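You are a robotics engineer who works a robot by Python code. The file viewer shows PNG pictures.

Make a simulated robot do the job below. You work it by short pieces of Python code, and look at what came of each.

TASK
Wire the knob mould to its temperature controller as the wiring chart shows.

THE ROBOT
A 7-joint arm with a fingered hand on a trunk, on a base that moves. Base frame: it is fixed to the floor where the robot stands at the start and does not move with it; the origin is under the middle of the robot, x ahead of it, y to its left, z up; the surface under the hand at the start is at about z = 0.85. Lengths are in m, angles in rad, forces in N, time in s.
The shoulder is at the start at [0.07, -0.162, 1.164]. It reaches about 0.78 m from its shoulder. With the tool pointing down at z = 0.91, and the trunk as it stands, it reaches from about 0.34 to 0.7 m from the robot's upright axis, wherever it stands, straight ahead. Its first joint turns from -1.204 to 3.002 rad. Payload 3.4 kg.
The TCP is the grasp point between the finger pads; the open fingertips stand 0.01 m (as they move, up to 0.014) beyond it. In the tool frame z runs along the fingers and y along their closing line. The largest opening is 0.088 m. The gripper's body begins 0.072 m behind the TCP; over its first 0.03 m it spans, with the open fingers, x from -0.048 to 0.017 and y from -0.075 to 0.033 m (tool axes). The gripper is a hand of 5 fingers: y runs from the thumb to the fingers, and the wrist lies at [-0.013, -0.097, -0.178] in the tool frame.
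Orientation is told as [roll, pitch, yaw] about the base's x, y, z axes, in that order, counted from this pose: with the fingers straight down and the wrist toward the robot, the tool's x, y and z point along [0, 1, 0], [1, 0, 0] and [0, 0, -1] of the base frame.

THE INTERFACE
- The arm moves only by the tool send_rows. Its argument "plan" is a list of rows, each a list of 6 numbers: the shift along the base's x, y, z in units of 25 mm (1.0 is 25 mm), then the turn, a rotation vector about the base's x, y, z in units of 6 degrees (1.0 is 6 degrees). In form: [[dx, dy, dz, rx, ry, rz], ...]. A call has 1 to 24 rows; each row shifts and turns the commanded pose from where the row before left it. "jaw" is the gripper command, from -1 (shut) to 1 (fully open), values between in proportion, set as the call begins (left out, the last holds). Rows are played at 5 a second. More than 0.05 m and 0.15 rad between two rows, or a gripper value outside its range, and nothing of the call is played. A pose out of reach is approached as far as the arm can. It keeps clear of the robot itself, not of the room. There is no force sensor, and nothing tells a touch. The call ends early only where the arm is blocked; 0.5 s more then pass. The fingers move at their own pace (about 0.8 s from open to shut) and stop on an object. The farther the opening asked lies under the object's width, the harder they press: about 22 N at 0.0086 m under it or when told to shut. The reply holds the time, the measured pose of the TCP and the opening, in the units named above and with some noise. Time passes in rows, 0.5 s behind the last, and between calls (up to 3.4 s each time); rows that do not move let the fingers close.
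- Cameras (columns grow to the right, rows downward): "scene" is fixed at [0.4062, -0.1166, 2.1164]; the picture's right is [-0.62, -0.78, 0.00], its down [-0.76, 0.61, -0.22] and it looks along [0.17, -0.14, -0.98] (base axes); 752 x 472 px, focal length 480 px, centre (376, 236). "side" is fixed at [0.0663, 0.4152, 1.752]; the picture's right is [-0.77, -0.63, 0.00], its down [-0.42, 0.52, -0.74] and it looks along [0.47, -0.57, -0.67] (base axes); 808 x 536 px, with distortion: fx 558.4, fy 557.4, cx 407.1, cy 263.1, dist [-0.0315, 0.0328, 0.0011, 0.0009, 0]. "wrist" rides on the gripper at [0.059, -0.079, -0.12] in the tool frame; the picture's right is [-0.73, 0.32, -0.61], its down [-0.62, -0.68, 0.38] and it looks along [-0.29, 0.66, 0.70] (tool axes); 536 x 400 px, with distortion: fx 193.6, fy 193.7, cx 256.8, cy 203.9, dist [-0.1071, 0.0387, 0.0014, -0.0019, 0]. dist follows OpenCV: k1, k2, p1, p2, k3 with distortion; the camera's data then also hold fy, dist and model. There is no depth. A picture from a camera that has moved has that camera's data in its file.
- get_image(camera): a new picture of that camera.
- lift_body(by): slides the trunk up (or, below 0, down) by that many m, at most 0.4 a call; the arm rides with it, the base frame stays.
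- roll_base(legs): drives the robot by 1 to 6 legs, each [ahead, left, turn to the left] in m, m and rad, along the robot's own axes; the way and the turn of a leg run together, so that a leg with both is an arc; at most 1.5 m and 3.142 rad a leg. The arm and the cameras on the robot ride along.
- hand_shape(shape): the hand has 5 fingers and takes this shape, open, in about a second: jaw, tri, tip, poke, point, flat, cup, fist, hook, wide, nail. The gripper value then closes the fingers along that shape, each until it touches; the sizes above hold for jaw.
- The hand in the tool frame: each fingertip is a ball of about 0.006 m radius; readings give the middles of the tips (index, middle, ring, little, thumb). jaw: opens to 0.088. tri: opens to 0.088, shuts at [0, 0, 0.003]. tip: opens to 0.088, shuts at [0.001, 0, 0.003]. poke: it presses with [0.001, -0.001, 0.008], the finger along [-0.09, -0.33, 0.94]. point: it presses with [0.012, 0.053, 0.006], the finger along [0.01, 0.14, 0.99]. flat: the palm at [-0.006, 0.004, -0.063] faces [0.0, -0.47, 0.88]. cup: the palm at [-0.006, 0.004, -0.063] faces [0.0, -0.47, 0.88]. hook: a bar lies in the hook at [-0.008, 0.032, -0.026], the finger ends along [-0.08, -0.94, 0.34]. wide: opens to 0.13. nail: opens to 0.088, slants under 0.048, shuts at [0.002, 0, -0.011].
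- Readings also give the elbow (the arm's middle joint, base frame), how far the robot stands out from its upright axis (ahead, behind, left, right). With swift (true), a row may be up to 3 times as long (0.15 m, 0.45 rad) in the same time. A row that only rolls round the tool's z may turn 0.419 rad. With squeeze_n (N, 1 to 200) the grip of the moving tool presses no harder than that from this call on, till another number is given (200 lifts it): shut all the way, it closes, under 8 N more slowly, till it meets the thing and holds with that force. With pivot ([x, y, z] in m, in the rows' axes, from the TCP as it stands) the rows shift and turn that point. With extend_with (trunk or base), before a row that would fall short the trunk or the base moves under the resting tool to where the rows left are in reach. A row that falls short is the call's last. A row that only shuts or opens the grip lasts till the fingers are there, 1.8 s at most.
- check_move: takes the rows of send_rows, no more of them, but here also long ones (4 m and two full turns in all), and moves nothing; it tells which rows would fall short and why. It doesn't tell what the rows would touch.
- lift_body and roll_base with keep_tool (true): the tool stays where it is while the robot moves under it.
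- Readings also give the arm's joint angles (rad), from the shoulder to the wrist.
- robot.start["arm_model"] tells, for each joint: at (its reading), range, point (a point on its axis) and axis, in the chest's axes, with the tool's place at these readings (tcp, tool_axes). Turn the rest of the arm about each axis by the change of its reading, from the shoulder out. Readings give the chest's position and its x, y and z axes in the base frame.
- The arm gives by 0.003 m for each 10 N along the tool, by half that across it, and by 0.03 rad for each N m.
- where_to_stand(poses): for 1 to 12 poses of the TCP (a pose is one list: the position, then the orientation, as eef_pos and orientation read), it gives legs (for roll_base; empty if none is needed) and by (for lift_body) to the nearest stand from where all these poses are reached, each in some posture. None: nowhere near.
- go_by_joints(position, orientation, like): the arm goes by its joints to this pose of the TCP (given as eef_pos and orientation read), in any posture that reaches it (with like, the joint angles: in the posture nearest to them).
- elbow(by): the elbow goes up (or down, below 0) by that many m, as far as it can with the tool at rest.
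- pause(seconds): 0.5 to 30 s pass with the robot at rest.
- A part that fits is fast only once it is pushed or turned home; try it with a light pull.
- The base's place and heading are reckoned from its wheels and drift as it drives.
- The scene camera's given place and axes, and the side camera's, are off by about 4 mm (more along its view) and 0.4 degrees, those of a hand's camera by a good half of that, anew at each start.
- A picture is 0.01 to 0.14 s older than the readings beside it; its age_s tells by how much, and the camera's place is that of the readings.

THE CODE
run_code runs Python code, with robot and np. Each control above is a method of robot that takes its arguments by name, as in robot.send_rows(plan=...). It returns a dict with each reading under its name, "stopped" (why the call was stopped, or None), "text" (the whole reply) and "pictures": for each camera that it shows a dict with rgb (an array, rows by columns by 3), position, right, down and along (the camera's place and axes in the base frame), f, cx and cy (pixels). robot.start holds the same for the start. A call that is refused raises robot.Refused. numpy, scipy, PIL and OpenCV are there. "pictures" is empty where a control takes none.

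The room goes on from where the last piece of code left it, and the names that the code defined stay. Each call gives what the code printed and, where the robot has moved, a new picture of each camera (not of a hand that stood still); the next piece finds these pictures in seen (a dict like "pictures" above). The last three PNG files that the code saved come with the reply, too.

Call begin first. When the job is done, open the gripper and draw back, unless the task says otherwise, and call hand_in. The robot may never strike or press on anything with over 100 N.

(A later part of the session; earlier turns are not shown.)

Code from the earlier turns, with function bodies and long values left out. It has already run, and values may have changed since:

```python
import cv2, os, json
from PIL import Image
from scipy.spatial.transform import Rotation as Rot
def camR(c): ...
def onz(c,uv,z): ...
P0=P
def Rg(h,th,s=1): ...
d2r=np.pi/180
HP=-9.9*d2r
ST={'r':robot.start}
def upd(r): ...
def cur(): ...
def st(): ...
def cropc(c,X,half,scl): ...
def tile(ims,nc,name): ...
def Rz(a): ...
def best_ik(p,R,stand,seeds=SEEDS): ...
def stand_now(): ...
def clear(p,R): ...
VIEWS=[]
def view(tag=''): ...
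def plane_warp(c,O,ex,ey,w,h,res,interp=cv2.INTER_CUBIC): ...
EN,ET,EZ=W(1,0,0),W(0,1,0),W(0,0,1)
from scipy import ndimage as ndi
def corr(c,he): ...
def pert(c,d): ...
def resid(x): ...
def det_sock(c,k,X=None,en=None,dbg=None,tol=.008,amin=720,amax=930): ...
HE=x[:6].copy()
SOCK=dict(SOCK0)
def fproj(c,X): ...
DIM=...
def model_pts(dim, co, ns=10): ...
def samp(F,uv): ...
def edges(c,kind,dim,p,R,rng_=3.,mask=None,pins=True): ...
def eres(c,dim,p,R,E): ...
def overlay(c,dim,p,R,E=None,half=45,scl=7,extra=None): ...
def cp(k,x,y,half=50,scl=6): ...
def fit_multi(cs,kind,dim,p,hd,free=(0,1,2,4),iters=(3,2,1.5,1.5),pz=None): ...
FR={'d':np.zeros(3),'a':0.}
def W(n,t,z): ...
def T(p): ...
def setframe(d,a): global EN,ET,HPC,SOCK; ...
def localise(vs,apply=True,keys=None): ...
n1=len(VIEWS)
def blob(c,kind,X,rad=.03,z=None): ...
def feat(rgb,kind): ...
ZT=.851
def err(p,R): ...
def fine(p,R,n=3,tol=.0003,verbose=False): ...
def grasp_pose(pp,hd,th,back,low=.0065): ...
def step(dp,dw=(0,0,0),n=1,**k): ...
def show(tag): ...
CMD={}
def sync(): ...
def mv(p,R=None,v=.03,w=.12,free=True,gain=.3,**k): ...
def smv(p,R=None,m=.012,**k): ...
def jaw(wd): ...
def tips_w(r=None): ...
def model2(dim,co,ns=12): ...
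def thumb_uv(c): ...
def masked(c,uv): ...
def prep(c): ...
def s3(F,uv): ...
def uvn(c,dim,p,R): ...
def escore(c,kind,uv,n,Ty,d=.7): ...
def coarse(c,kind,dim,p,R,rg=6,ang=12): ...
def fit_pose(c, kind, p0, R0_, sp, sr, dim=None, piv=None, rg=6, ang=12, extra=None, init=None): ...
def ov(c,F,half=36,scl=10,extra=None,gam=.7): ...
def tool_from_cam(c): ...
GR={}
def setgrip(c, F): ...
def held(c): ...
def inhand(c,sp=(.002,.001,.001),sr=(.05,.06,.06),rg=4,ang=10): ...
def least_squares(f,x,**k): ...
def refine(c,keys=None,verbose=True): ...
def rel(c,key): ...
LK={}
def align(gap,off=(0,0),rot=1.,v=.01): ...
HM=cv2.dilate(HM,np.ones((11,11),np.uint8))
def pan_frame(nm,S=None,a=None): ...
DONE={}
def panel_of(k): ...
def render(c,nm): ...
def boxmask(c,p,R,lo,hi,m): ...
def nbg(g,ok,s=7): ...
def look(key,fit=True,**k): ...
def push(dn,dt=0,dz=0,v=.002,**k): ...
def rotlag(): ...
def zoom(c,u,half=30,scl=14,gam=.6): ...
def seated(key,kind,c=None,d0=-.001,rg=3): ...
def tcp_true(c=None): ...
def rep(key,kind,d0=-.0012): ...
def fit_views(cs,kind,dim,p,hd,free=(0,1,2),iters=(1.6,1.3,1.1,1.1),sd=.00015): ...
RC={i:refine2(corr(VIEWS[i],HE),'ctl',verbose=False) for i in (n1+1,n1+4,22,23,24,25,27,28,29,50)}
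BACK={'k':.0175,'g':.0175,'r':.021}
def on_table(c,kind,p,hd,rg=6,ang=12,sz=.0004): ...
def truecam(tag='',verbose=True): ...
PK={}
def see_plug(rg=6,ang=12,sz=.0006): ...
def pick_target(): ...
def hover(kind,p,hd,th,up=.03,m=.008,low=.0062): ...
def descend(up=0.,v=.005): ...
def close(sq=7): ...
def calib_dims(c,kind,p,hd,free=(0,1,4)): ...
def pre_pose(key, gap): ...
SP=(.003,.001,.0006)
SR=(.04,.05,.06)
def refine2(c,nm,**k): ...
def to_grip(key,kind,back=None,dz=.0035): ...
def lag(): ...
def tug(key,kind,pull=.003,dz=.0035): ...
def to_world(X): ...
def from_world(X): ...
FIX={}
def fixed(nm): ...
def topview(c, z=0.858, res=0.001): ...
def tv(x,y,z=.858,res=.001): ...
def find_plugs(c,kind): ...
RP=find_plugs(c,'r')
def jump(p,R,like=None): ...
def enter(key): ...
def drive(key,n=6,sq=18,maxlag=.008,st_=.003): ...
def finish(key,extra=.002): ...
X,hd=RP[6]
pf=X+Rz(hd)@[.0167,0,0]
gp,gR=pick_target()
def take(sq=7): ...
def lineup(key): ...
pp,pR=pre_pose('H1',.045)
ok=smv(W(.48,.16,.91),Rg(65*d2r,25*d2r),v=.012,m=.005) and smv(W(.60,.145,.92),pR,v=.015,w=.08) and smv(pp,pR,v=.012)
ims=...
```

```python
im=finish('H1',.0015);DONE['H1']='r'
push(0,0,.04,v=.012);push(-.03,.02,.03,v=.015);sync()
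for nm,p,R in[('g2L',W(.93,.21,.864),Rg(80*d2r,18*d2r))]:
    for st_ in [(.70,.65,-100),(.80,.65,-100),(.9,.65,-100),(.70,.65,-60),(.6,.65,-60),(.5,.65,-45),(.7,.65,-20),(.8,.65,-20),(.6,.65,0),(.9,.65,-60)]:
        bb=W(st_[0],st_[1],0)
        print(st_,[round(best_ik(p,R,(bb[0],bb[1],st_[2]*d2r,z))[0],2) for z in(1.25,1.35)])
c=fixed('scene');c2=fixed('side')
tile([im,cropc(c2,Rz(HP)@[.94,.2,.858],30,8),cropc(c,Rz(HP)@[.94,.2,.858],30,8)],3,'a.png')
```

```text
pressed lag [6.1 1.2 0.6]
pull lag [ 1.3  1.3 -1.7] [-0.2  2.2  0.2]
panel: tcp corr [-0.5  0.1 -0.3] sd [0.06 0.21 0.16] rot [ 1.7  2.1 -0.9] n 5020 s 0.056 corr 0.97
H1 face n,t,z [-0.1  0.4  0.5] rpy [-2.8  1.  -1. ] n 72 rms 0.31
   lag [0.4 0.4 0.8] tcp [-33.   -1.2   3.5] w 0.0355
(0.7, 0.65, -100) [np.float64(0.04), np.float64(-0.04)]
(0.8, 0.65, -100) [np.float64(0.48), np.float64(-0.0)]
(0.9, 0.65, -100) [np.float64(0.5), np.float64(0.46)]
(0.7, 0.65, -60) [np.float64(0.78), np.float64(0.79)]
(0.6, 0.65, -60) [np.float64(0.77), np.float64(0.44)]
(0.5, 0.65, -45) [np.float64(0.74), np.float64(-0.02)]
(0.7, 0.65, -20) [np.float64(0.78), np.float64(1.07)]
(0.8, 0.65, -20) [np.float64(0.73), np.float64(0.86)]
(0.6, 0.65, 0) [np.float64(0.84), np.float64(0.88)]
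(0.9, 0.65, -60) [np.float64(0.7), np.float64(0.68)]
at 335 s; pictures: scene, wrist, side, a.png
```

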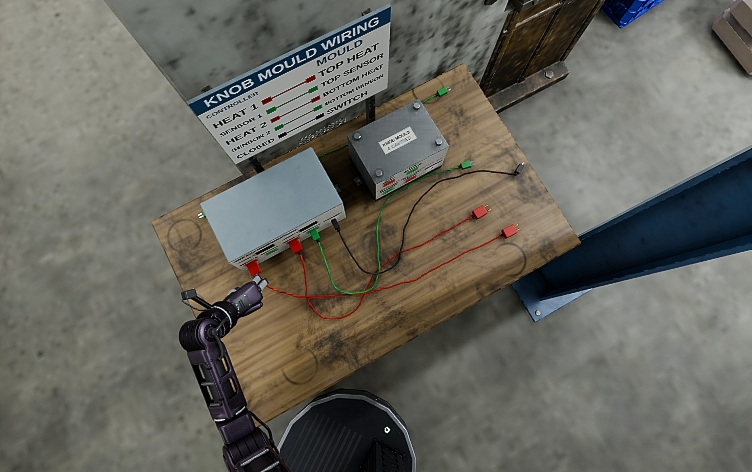

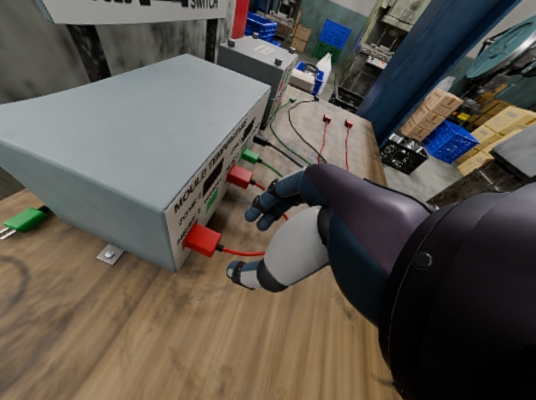

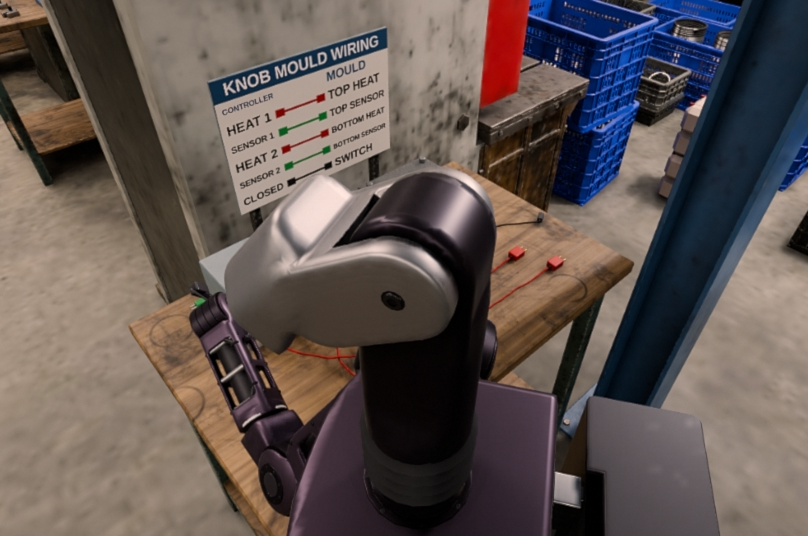

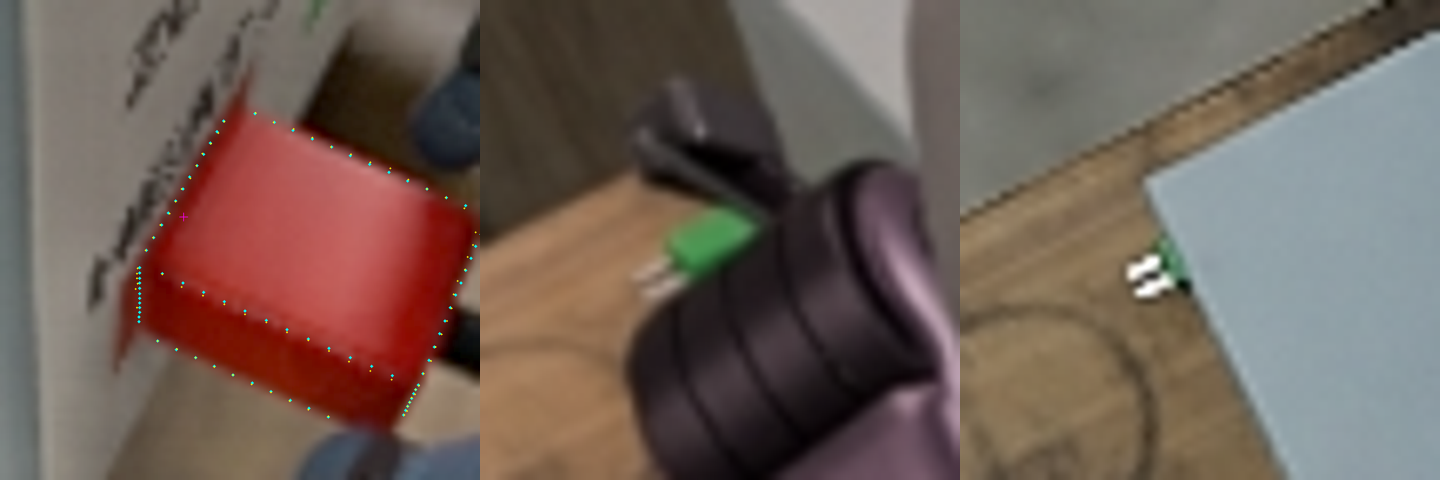

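```python
Q=Rz(HP);ims=[]
for c in (pert(P0['scene'],FIX['scene']),pert(P0['side'],FIX['side'])):
    im=plane_warp(c,Q@[.6,.3,0],-Q@[0,1,0],-Q@[1,0,0],2.6,2.4,.003).copy()
    f=lambda n,t:(int((.3+1.3-t)/.003),int((.6+1.2-n)/.003))
    cv2.rectangle(im,f(.385,.345),f(.99,-.645),(255,255,0),1)
    for n_,t_ in((.08,.27),(.05,.68),(.6,.66)): cv2.circle(im,f(n_,t_),int(.261/.003),(0,255,255),1)
    ims.append(Image.fromarray(im))
tile(ims,2,'a.png')
tile([Image.fromarray(VIEWS[n1]['rgb']).resize((804,600)),Image.fromarray([v for v in VIEWS if v['tag']=='pick'][-2]['rgb']).resize((804,600))],2,'b.png')
v=corr([v for v in VIEWS if v['tag']=='pick'][-2],HE)
for nm,uv in(('drum',(110,128)),('drum2',(50,142)),('pallet',(235,97)),('pallet2',(165,120))): print(nm,T(onz(v,uv,0)))
```

```text
drum [ 1.2167  1.5931 -0.    ]
drum2 [ 0.8595  1.6946 -0.    ]
pallet [ 2.6131  1.2257 -0.    ]
pallet2 [ 1.6037  1.3926 -0.    ]
at 335 s; pictures: a.png, b.png
```

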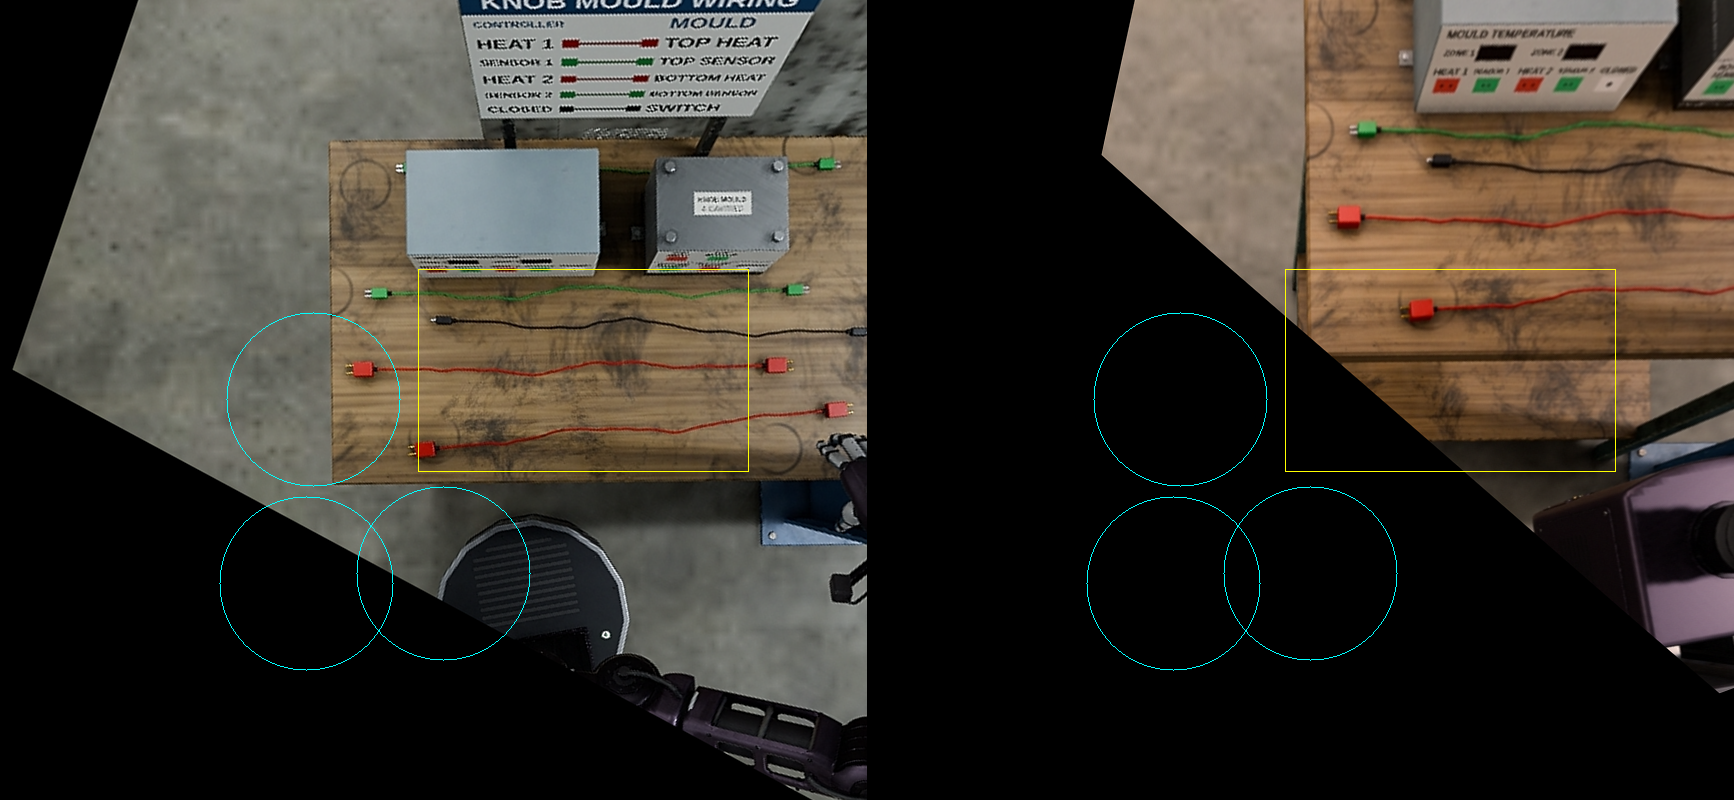

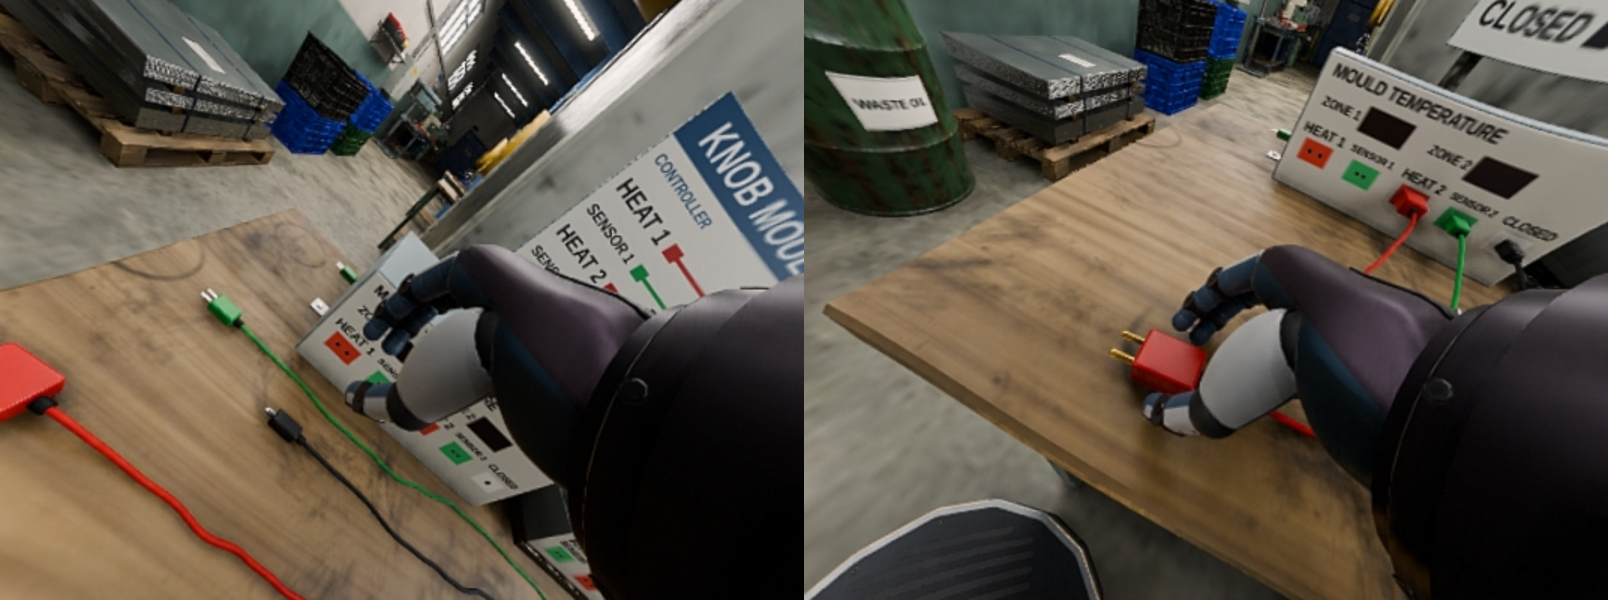

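```python
Rp=Rg(80*d2r,-30*d2r)
Rup=Rot.from_rotvec(-ET*.5).as_matrix()@Rg(80*d2r,0)
PS=[(W(.941,.2,.864),Rp),(W(.941,.33,.92),Rp),(W(.945,.45,1.12),Rg(80*d2r,-10*d2r)),(W(.945,.56,1.3),Rup)]
for st_ in [(.5,.66,-10),(.5,.66,-30),(.45,.66,-10),(.55,.66,-10),(.55,.66,10),(.45,.66,10),(.4,.66,0)]:
    bb=W(st_[0],st_[1],0)
    for z in(1.28,1.38): print(st_,z,[round(float(best_ik(p,R,(bb[0],bb[1],st_[2]*d2r,z))[0]),2) for p,R in PS])
ok=smv(W(.6,.25,1.05),Rg(60*d2r,20*d2r)) and smv(W(.5,.36,1.08),Rg(135*d2r,15*d2r));st()
```

```text
(0.5, 0.66, -10) 1.28 [0.64, 0.13, 0.11, 0.05]
(0.5, 0.66, -10) 1.38 [0.82, 0.46, 0.11, -0.04]
(0.5, 0.66, -30) 1.28 [0.63, 0.17, 0.31, 0.26]
(0.5, 0.66, -30) 1.38 [0.86, 0.41, 0.25, 0.15]
(0.45, 0.66, -10) 1.28 [0.69, 0.21, 0.18, 0.18]
(0.45, 0.66, -10) 1.38 [0.9, 0.41, 0.19, 0.07]
(0.55, 0.66, -10) 1.28 [0.6, 0.08, -0.01, -0.05]
(0.55, 0.66, -10) 1.38 [0.81, 0.44, 0.02, -0.12]
(0.55, 0.66, 10) 1.28 [0.61, 0.15, -0.08, -0.11]
(0.55, 0.66, 10) 1.38 [0.69, 0.46, -0.04, -0.18]
(0.45, 0.66, 10) 1.28 [0.78, 0.28, 0.21, -0.03]
(0.45, 0.66, 10) 1.38 [0.93, 0.42, 0.18, -0.04]
(0.4, 0.66, 0) 1.28 [0.79, 0.3, 0.12, 0.12]
(0.4, 0.66, 0) 1.38 [0.71, 0.46, 0.21, 0.04]
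would fall short: row 3, 4, 5 (row 3: the arm would meet the robot's body; short by 0.021 m and 0.192 rad; another posture of the arm reaches the last pose; with extend_with the robot looks for a place from which the rows are in reach)
p [0.7027, 0.0464, 0.9754] o [0.42, 0.01, -1.759] w 0.0355 q [0.48, -0.145, 0.721, 1.632, -1.018, -1.415, 1.522] elb [0.3889, 0.2283, 1.0755] chest [0.1254, 0.2526, 1.3405]
at 335 s; pictures: scene, wrist, side
```

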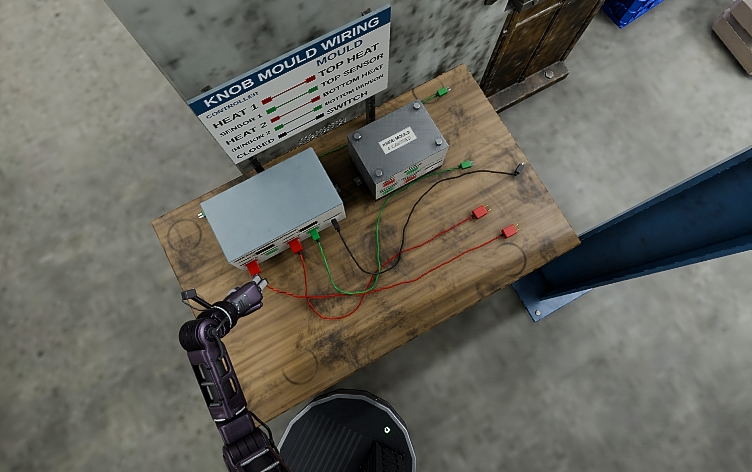

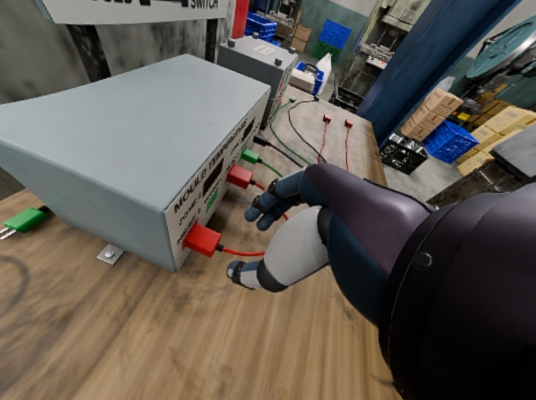

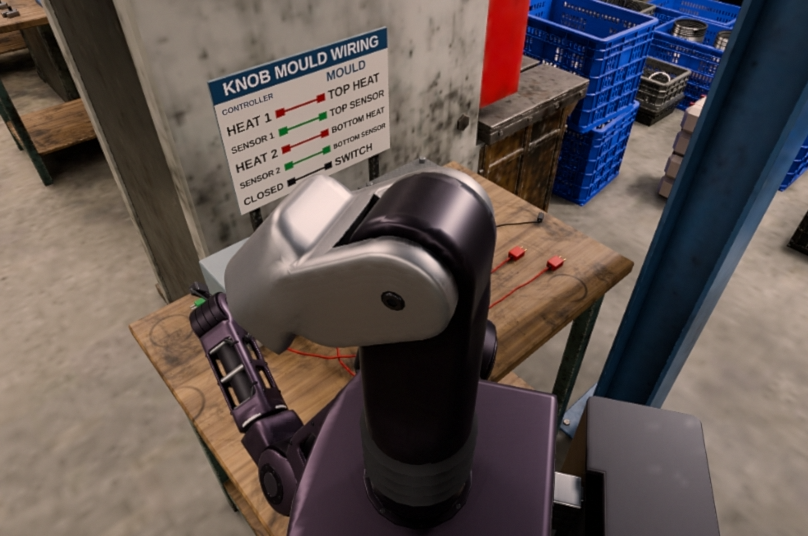

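```python
ok=smv(W(.62,.0,1.04),Rot.from_rotvec(EN*-.25).as_matrix()@Rg(5*d2r,30*d2r));st()
p=W(.62,.22,1.12);R=Rot.from_rotvec(-ET*.4).as_matrix()@Rg(80*d2r,0)
print(best_ik(p,R,stand_now(),[[1,1,-1,1.6,.3,-1,1.5]]))
```

```text
p [0.61, -0.107, 1.0399] o [0.464, -0.24, -1.473] w 0.0355 q [0.075, 0.04, 0.909, 2.131, -0.501, -1.318, 0.984] elb [0.306, 0.1225, 1.0355] chest [0.1236, 0.252, 1.3401]
(np.float64(-0.020058327621476864), array([ 0.7364,  1.4976, -1.1495,  2.4406,  0.161 , -1.4137,  1.7735]), array([ 0.4231, -0.1209,  1.3129]))
at 336 s; pictures: scene, wrist, side
```

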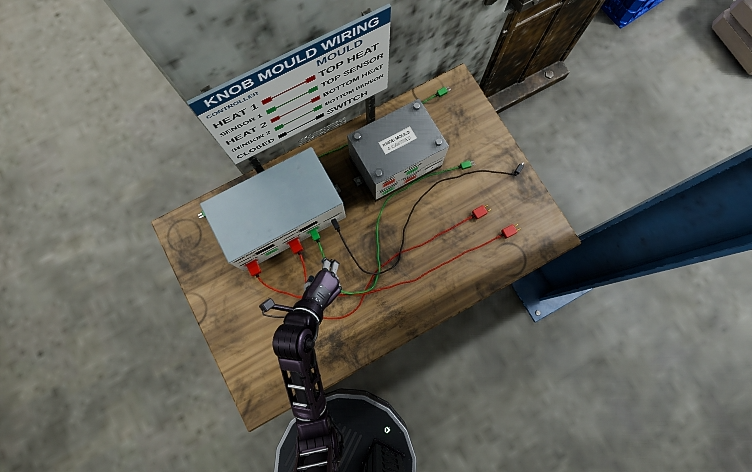

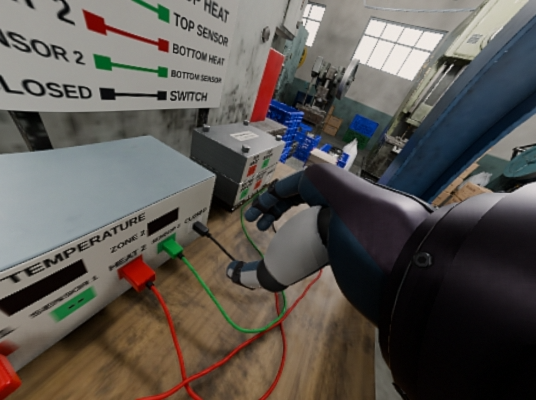

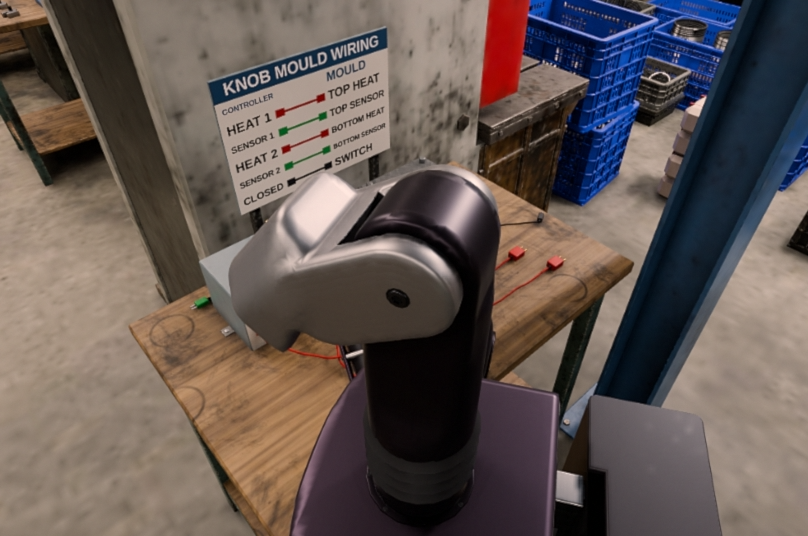

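```python
r=upd(robot.elbow(by=.2));sync();st()
p=W(.58,.36,1.12);R=Rg(125*d2r,30*d2r)
bq=best_ik(p,R,stand_now(),[[1,1,-1,1.6,.3,-1,1.5]]);print(bq)
if bq[0]>0: jump(p,R,bq[1])
```

```text
p [0.6115, -0.1075, 1.0419] o [0.464, -0.242, -1.474] w 0.0355 q [1.236, -0.124, 1.984, 2.129, -0.159, -0.717, -0.59] elb [0.5126, 0.2727, 1.2293] chest [0.1247, 0.2518, 1.3407]
(np.float64(0.5310122356000435), array([ 0.9885,  1.3536, -1.1666,  1.9823,  1.5626, -0.6695,  0.5342]), array([ 0.4578, -0.094 ,  1.3003]))
p [0.6339, 0.2534, 1.1205] o [0.524, -0.003, 0.608] w 0.0355 q [0.892, 1.335, -1.051, 1.99, 1.524, -0.703, 0.557] elb [0.4581, -0.094, 1.293] chest [0.1249, 0.2512, 1.342]
at 343 s; pictures: scene, wrist, side
```

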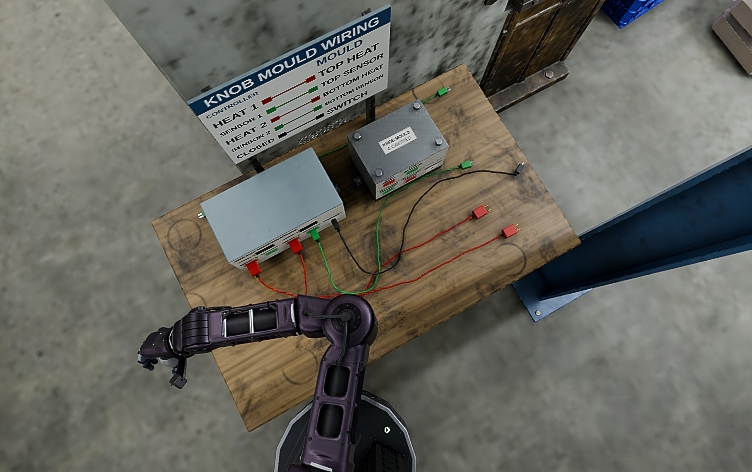

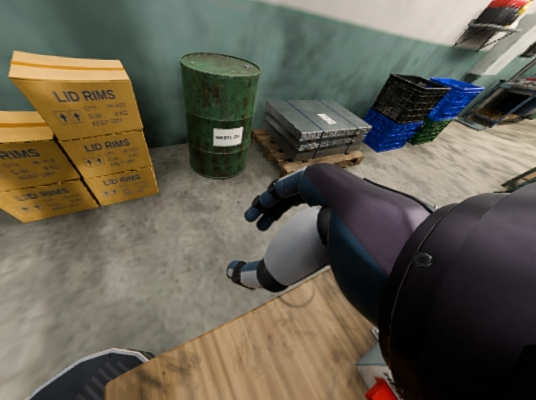

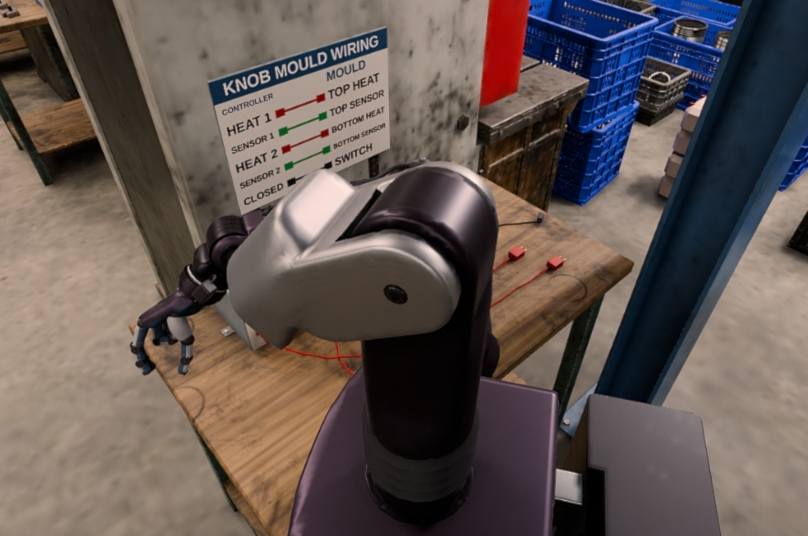

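```python
v=corr(view('x'),HE);print([np.round(T(onz(v,uv,0)),2) for uv in((158,193),(22,222),(215,177))])
def legs_to(way,hd=None):
    x,y,h=ST['r']['robot x, y, heading'];legs=[]
    for wp in way:
        if wp[0]=='turn':
            d=(wp[1]-h+np.pi)%(2*np.pi)-np.pi;legs.append([0,0,float(d)]);h+=d
        else:
            g=W(wp[0],wp[1],0);d=Rz(h).T@(g-[x,y,g[2]]);legs.append([float(d[0]),float(d[1]),0]);x,y=g[:2]
    return legs
def roll(way,**k):
    L=legs_to(way);r=upd(robot.roll_base(legs=L,**k));sync();x,y,h=r['robot x, y, heading'];print(np.round(L,3).tolist(),'-> n,t',T([x,y,0])[:2],'hd',round(h/d2r,1),'tcp',T(cur()[0]));return r
upd(robot.lift_body(by=-.03));
r=roll([(.06,.68),('turn',-20*d2r),(.46,.67)]);print(r['text'])
```

```text
[array([ 0.46,  1.56, -0.  ]), array([-0.4 ,  1.55, -0.  ]), array([ 0.97,  1.61, -0.  ])]
[[0.223, 0.341, 0.0], [0.0, 0.0, -0.79], [0.395, 0.062, 0.0]] -> n,t [0.4677 0.6611] hd -22.0 tcp [0.871  0.348  1.0908]
t: 351.9
eef_pos: [0.9173, 0.1941, 1.0908]
orientation: [0.523, -0.003, -0.212]
width: 0.0355
shape: tri
fingertips: [[0.007, 0.025, 0.0037], [-0.0069, 0.0238, 0.0032], [-0.0208, -0.0065, -0.0463], [-0.0306, -0.007, -0.0515], [0.0007, -0.0235, 0.0016]]
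joint angles: [0.981, 1.346, -1.147, 1.99, 1.541, -0.684, 0.555]
elbow: [0.5438, 0.0885, 1.2677]
trunk travel left (down, up): [-0.796, 0.144]
robot x, y, heading: [0.572, 0.5702, -0.384]
stands out: [0.517, 0.261, 0.261, 0.528]
chest position: [0.5687, 0.5656, 1.3096]
chest axes: [[0.9278, -0.3732, 0.0013], [0.3732, 0.9278, 0.0026], [-0.0022, -0.002, 1.0]]
at 352 s; pictures: scene, wrist, side
```

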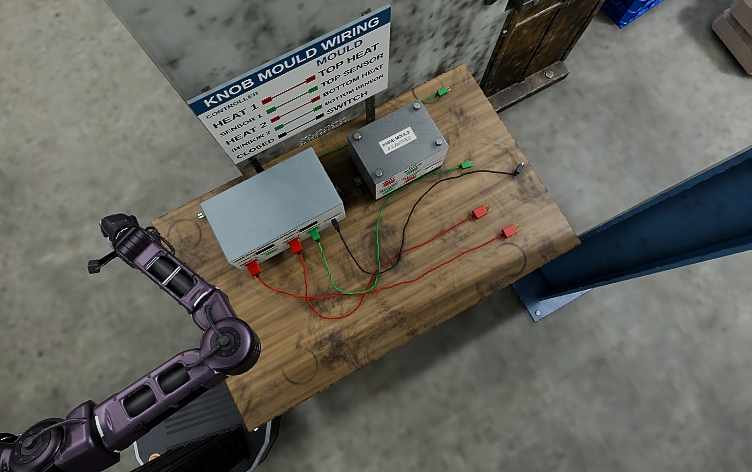

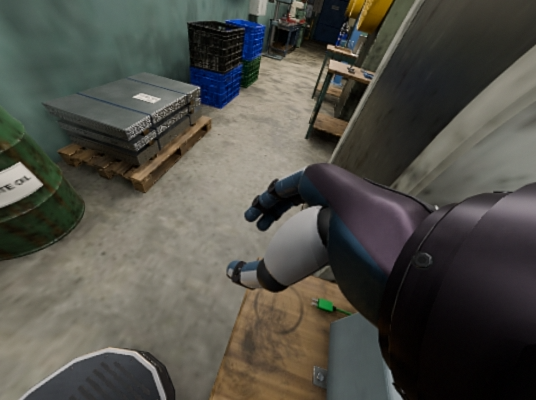

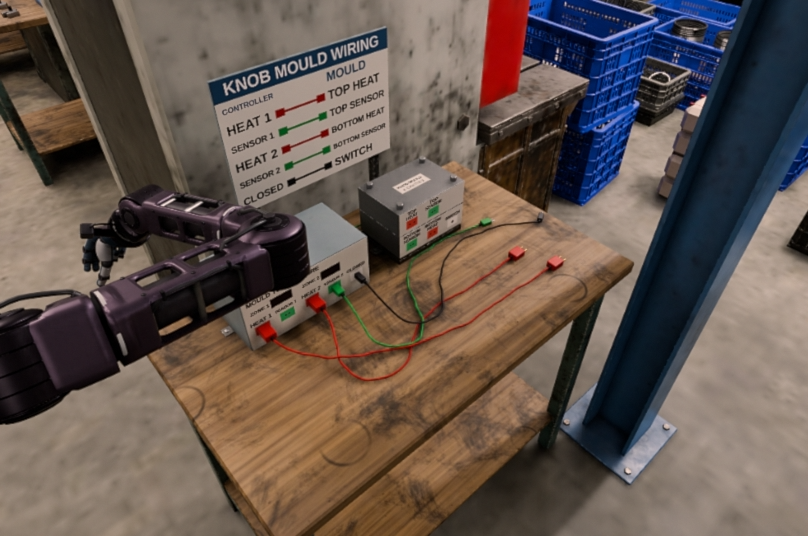

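```python
F=on_table(RC[25],'g',W(.941,.212,.858),80*d2r,rg=6);G2=to_world(F['p']);G2h=F['hd']-FR['a'];print(T(F['p']),F['hd']/d2r,F['n'],F['rms'])
ims=[ov(RC[25],F,scl=7)]
ok=smv(W(.90,.27,.95),Rg(70*d2r,-25*d2r),jaw=jaw(.03));st()
c=corr(view('E'),HE);X=blob(c,'g',W(.941,.198,.858),rad=.04);print(T(X))
F=on_table(c,'g',X+Rz(80*d2r)@[.014,0,0],80*d2r,rg=6,sz=.001);print(T(F['p']),F['hd']/d2r,F['n'],F['rms']);ims.append(ov(c,F,scl=7))
tile(ims,2,'a.png')
```

```text
[0.9405 0.2136 0.8576] 77.29468728439305 105 0.4631546573133119
p [0.9342, 0.1126, 0.9506] o [-0.439, 0.0, -0.351] w 0.0306 q [0.885, 0.969, -1.346, 1.84, 0.318, -1.262, 0.922] elb [0.6273, 0.1114, 1.1892] chest [0.5706, 0.5657, 1.3097]
[0.9289 0.1837 0.858 ]
[0.9276 0.2006 0.8569] 79.30415997437179 85 0.39015931284381716
at 355 s; pictures: scene, wrist, side, a.png
```

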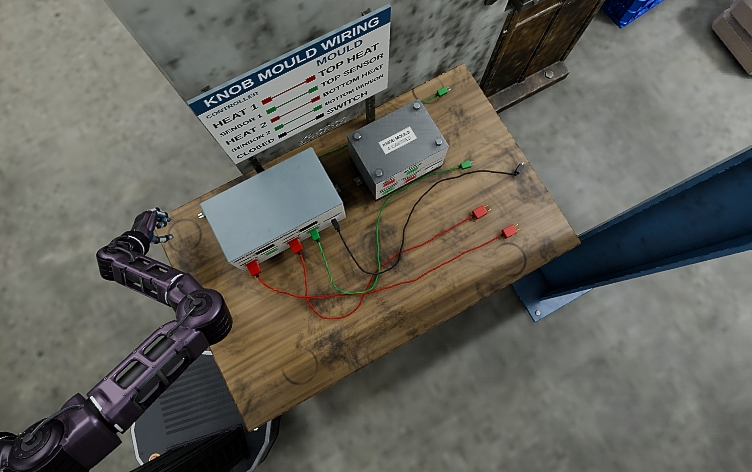

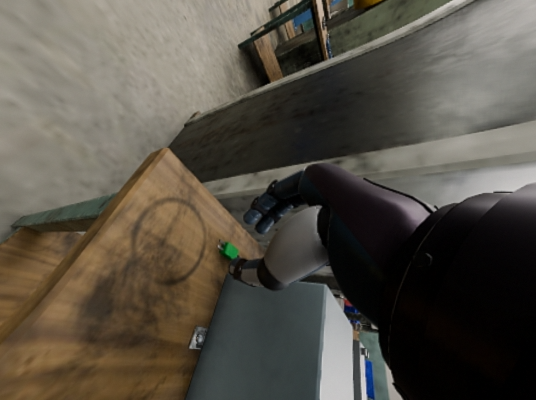

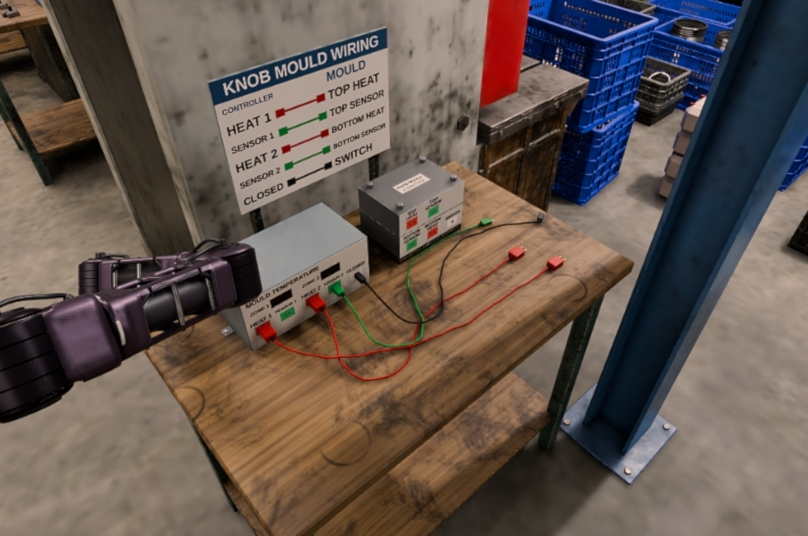

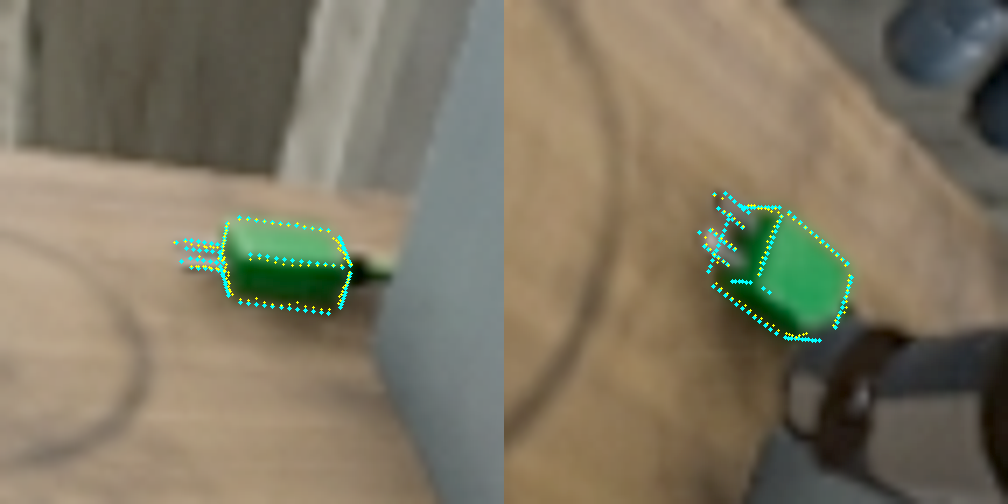

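```python
dd=F['p']-from_world(G2);dd[2]=0;setframe(FR['d']+dd,FR['a'])
def wire(c,name,scl=2):
    im=cv2.resize(c['rgb'],None,fx=scl,fy=scl,interpolation=cv2.INTER_CUBIC);im=(255*(im/255.)**.7).astype(np.uint8)
    O,ex,ey=pan_frame('ctl');en=Rz(HPC)@[1,0,0];A_=SOCK['H2']-ex*.1525;
    segs=[]
    for z in(.851,.989):
        a_=np.r_[A_[:2],z];segs+=[(a_,a_+en*.17),(a_+en*.17,a_+en*.17+ex*.3),(a_,a_+ex*.3)]
    for n_ in(0,.17): segs.append((np.r_[A_[:2],.851]+en*n_,np.r_[A_[:2],.989]+en*n_))
    segs+=[(W(.385,.345,.851),W(.99,.345,.851)),(W(.99,.345,.851),W(.99,0,.851))]
    for a_,b_ in segs:
        for s in np.linspace(0,1,25):
            X=a_+(b_-a_)*s;Xc=(X-c['position'])@camR(c)
            if Xc[2]>.02 and abs(Xc[:2]/Xc[2]).max()<1.7: u=fproj(c,X);cv2.circle(im,tuple(int(v) for v in (u+.5)*scl),1,(255,255,0),-1)
    Image.fromarray(im).save(name)
def pick_target():
    R=Rg(PK['hd'],PK['th']);h=min(np.array([-.0076,0,.0035])@R[2],np.array([.0068,0,.004])@R[2])
    p=PK['p']+Rz(PK['hd'])@[-(PK.get('back') or BACK[PK['kind']]),-.0012,0];p[2]=ZT+FR['d'][2]+PK.get('low',.0062)-h;return p,R
PK.update(kind='g',p=F['p'],hd=79*d2r,th=-28*d2r,low=.0062,back=.0115,s=1);GR['kind']=None
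gp,gR=pick_target();print(clear(gp+[0,0,.02],gR))
ok=smv(gp+ET*.03+[0,0,.03],gR,m=.005) and smv(gp+ET*.005+[0,0,.015],gR,m=0,v=.008)
im=see_plug(sz=.001);wire(PK['c'],'b.png');tile([im],1,'a.png')
```

```text
(np.float64(0.0145), 8, 'ctl')
cam by reading plug [0.9434 0.2093 0.8565] hd 78.5 rel [  0.8  -2.  -21.4] dh -0.7 dz -1.3 n 66 rms 0.45
at 358 s; pictures: scene, wrist, side, b.png, a.png
```

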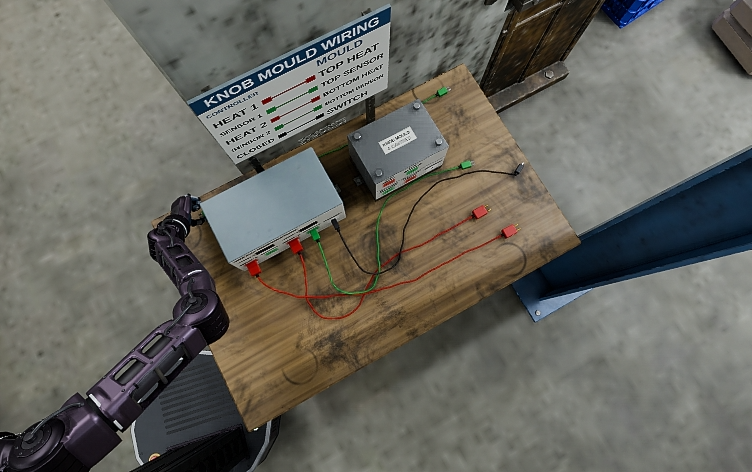

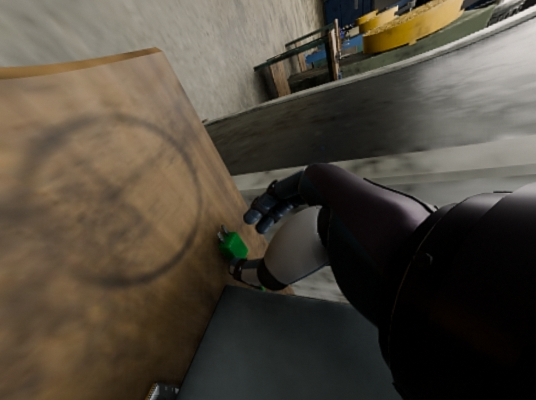

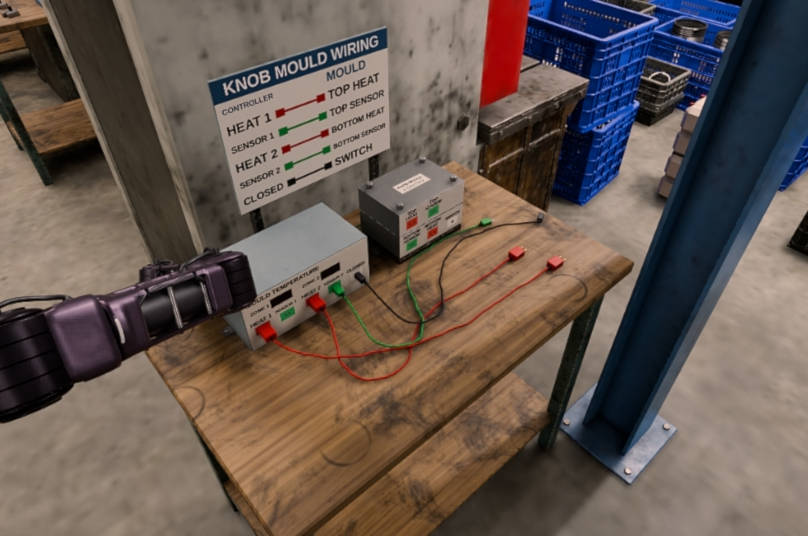

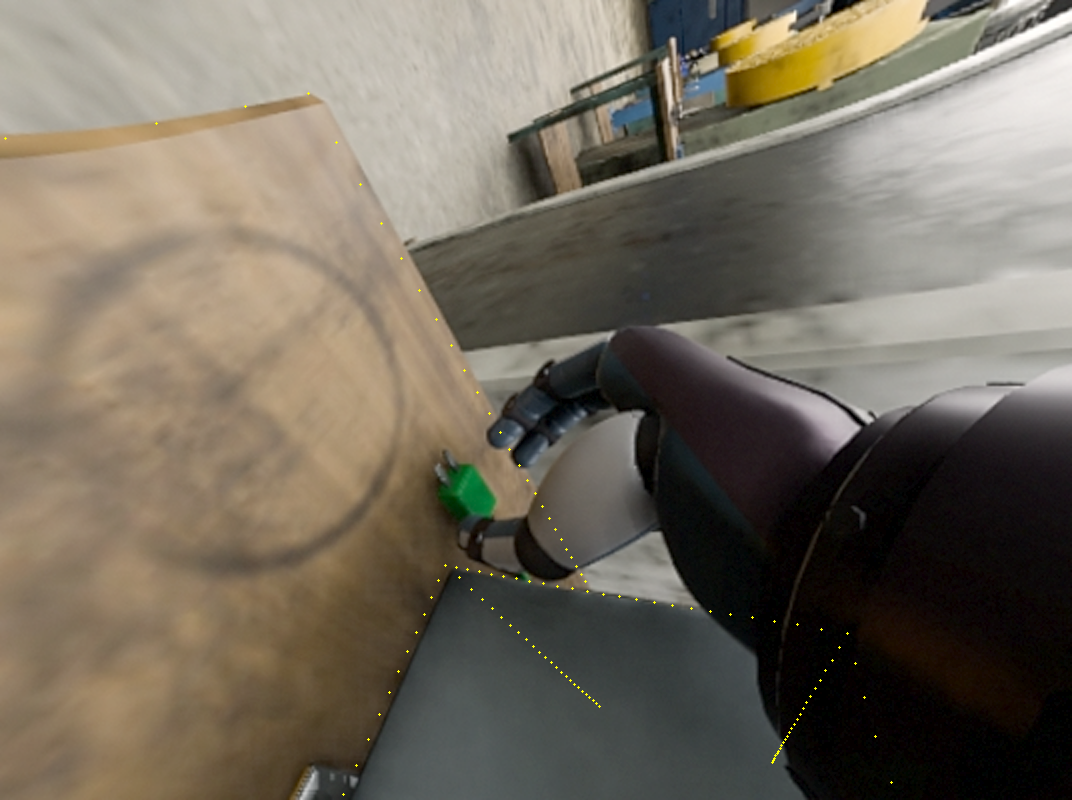

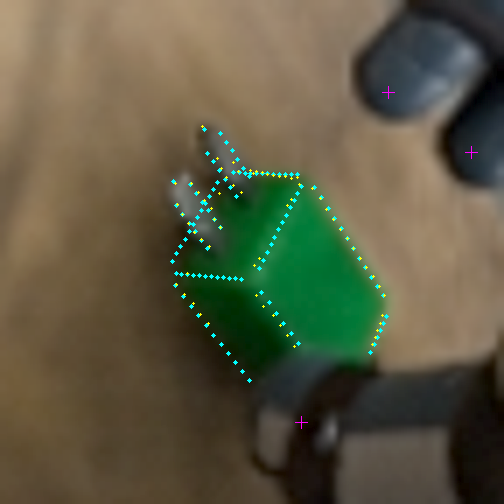

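```python
cE=[corr(v,HE) for v in VIEWS[-2:]]
q=fit_views(cE,'g',DIM['g'],PK['p'],PK['hd'],free=(),iters=(2.5,2,1.5,1.1));print(T(q[0]))
```

```text
p [0.9532 0.0283 0.8521] hd 80.1 dim [27.8732 16.6759 13.8382  1.5    12.047   3.988   1.6     0.5   ] rms 0.36493934279040363
[0.947  0.2035 0.8521]
at 358 s; pictures: none, as the robot has not moved
```

```python
for p,R in[(W(.93,.26,.90),Rg(60*d2r,-10*d2r)),(W(.90,.27,.91),Rg(25*d2r,15*d2r)),(W(.95,.28,.90),Rg(5*d2r,10*d2r))]:
    if smv(p,R): cE.append(corr(view('E'),HE));st()
X=blob(cE[2],'g',PK['p'],rad=.04,z=.858);print(T(X))
for c in cE: F=on_table(c,'g',PK['p'],80*d2r,rg=7,sz=.0002);print(T(F['p']),F['hd']/d2r,F['n'],round(F['rms'],2))
q=fit_views(cE,'g',DIM['g'],F['p'],F['hd'],free=(),iters=(3,2.5,2,1.5,1.1));print(T(q[0]));tile(q[3],5,'a.png')
```

```text
p [0.9467, 0.0855, 0.8988] o [-0.181, -0.002, -0.527] w 0.0306 q [0.81, 0.942, -1.281, 1.573, 0.431, -0.972, 1.049] elb [0.6331, 0.1163, 1.1762] chest [0.5708, 0.5657, 1.3094]
p [0.9181, 0.1018, 0.909] o [0.258, 0.002, -1.138] w 0.0306 q [0.588, 1.038, -1.082, 1.777, 0.325, -1.072, 1.819] elb [0.5851, 0.1167, 1.1694] chest [0.5706, 0.5653, 1.3085]
p [0.9674, 0.1027, 0.9] o [0.175, 0.003, -1.482] w 0.0306 q [0.726, 0.74, -1.084, 1.499, 0.314, -1.408, 1.936] elb [0.666, 0.1514, 1.1356] chest [0.5712, 0.5655, 1.3096]
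[0.9437 0.2004 0.858 ]
[0.9402 0.2146 0.8578] 79.35968608453584 84 0.37
[0.9425 0.2105 0.8578] 77.53635994824049 71 0.47
[0.942  0.2104 0.8578] 78.93440580869552 50 0.51
[0.9482 0.2023 0.8578] 72.17356455084916 32 0.5
[0.9418 0.2112 0.8578] 80.02789820063691 25 0.46
p [0.9494 0.035  0.8553] hd 86.6 dim [27.8732 16.6759 13.8382  1.5    12.047   3.988   1.6     0.5   ] rms 0.394157586540455
[0.9421 0.2095 0.8553]
at 363 s; pictures: scene, wrist, side, a.png
```

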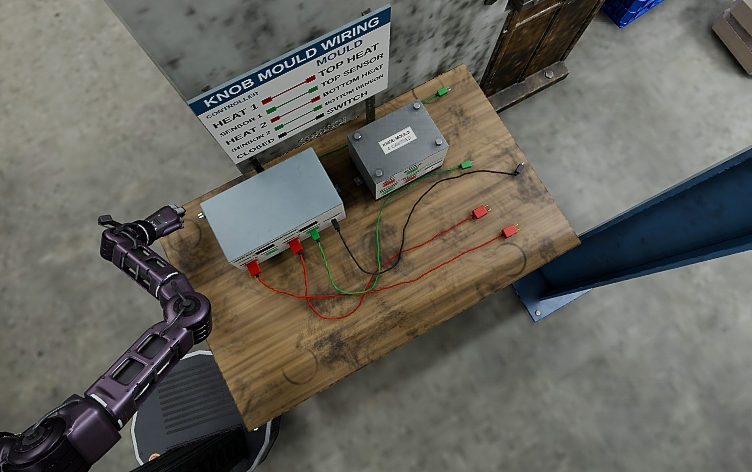

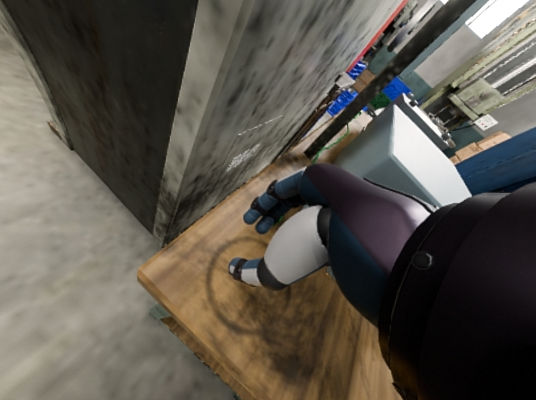

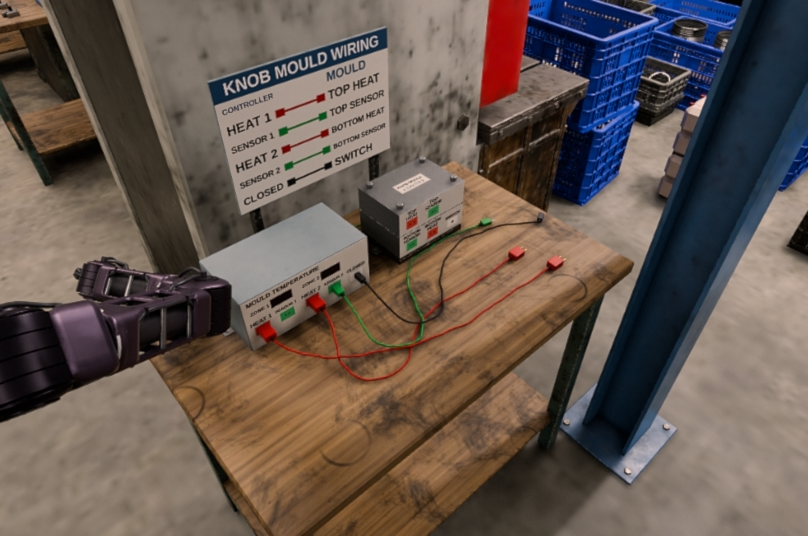

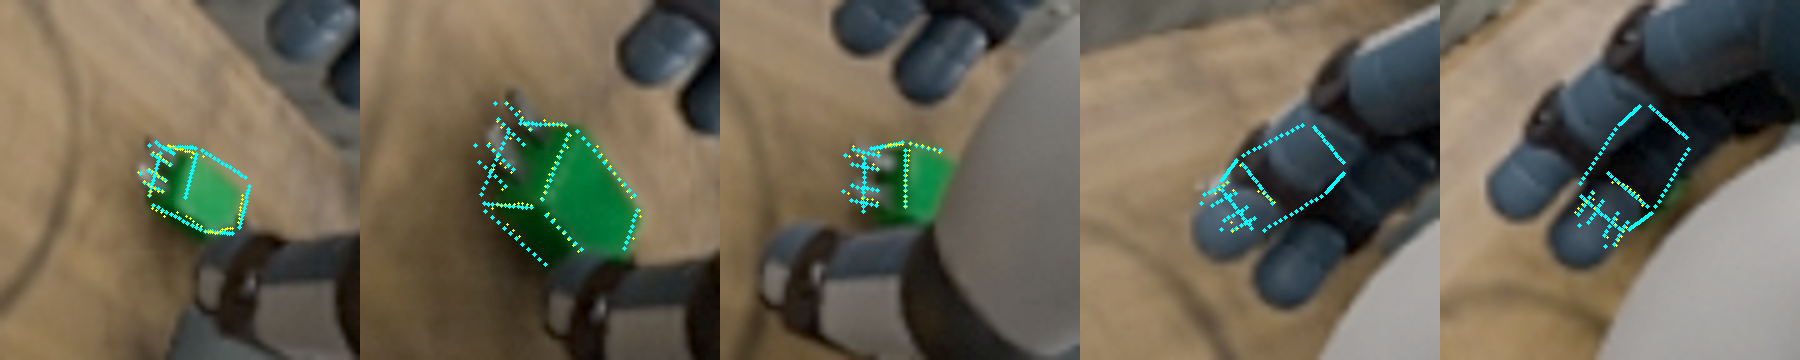

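```python
def table_height(cs,X,w=.14,zs=np.arange(.84,.862,.001)):
    out=[]
    for z in zs:
        ims=[];ms=[]
        for c in cs:
            O=np.r_[X[:2],z];im=plane_warp(c,O,EN,ET,w,w,.001).astype(np.float32);cm=dict(c);cm['rgb']=((1-cv2.dilate(HM,np.ones((9,9),np.uint8)))*255).astype(np.uint8)
            m=(plane_warp(cm,O,EN,ET,w,w,.001,cv2.INTER_NEAREST)>0)&(im[...,0]>im[...,2]*1.2);m=ndi.binary_erosion(m,iterations=3);g=im.mean(2)
            ims.append(nbg(g,m,1.2)/np.maximum(nbg(g,m,6),1)-1);ms.append(m)
        sc_=[]
        for i in range(len(cs)):
            for j in range(i):
                m=ms[i]&ms[j]
                if m.sum()>1500: sc_.append(np.corrcoef(ims[i][m],ims[j][m])[0,1])
        out.append(np.mean(sc_))
    print(np.round(out,2));return zs[int(np.argmax(out))]
print(table_height(cE,W(.90,.275,0)))
print(table_height([RC[i] for i in(23,24,25,27,28)],Rz(HP)@np.array([.72,.27,0])))
c=cE[-1];print('pillar foot',T(onz(c,(163,247),0)),T(onz(c,(152,233),0)),T(onz(c,(50,125),0)))
```

```text
[0.45 0.48 0.5  0.53 0.56 0.59 0.62 0.65 0.68 0.71 0.73 0.75 0.75 0.75 0.74 0.71 0.68 0.64 0.59 0.54 0.49 0.44 0.39]
0.852
[0.42 0.43 0.46 0.49 0.53 0.59 0.66 0.74 0.82 0.89 0.93 0.94 0.92 0.86 0.78 0.7  0.62 0.54 0.47 0.42 0.38 0.35 0.33]
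0.851
pillar foot [ 1.1524  0.0816 -0.    ] [ 1.2443  0.0724 -0.    ] [ 2.0559  0.0646 -0.    ]
at 363 s; pictures: none, as the robot has not moved
```

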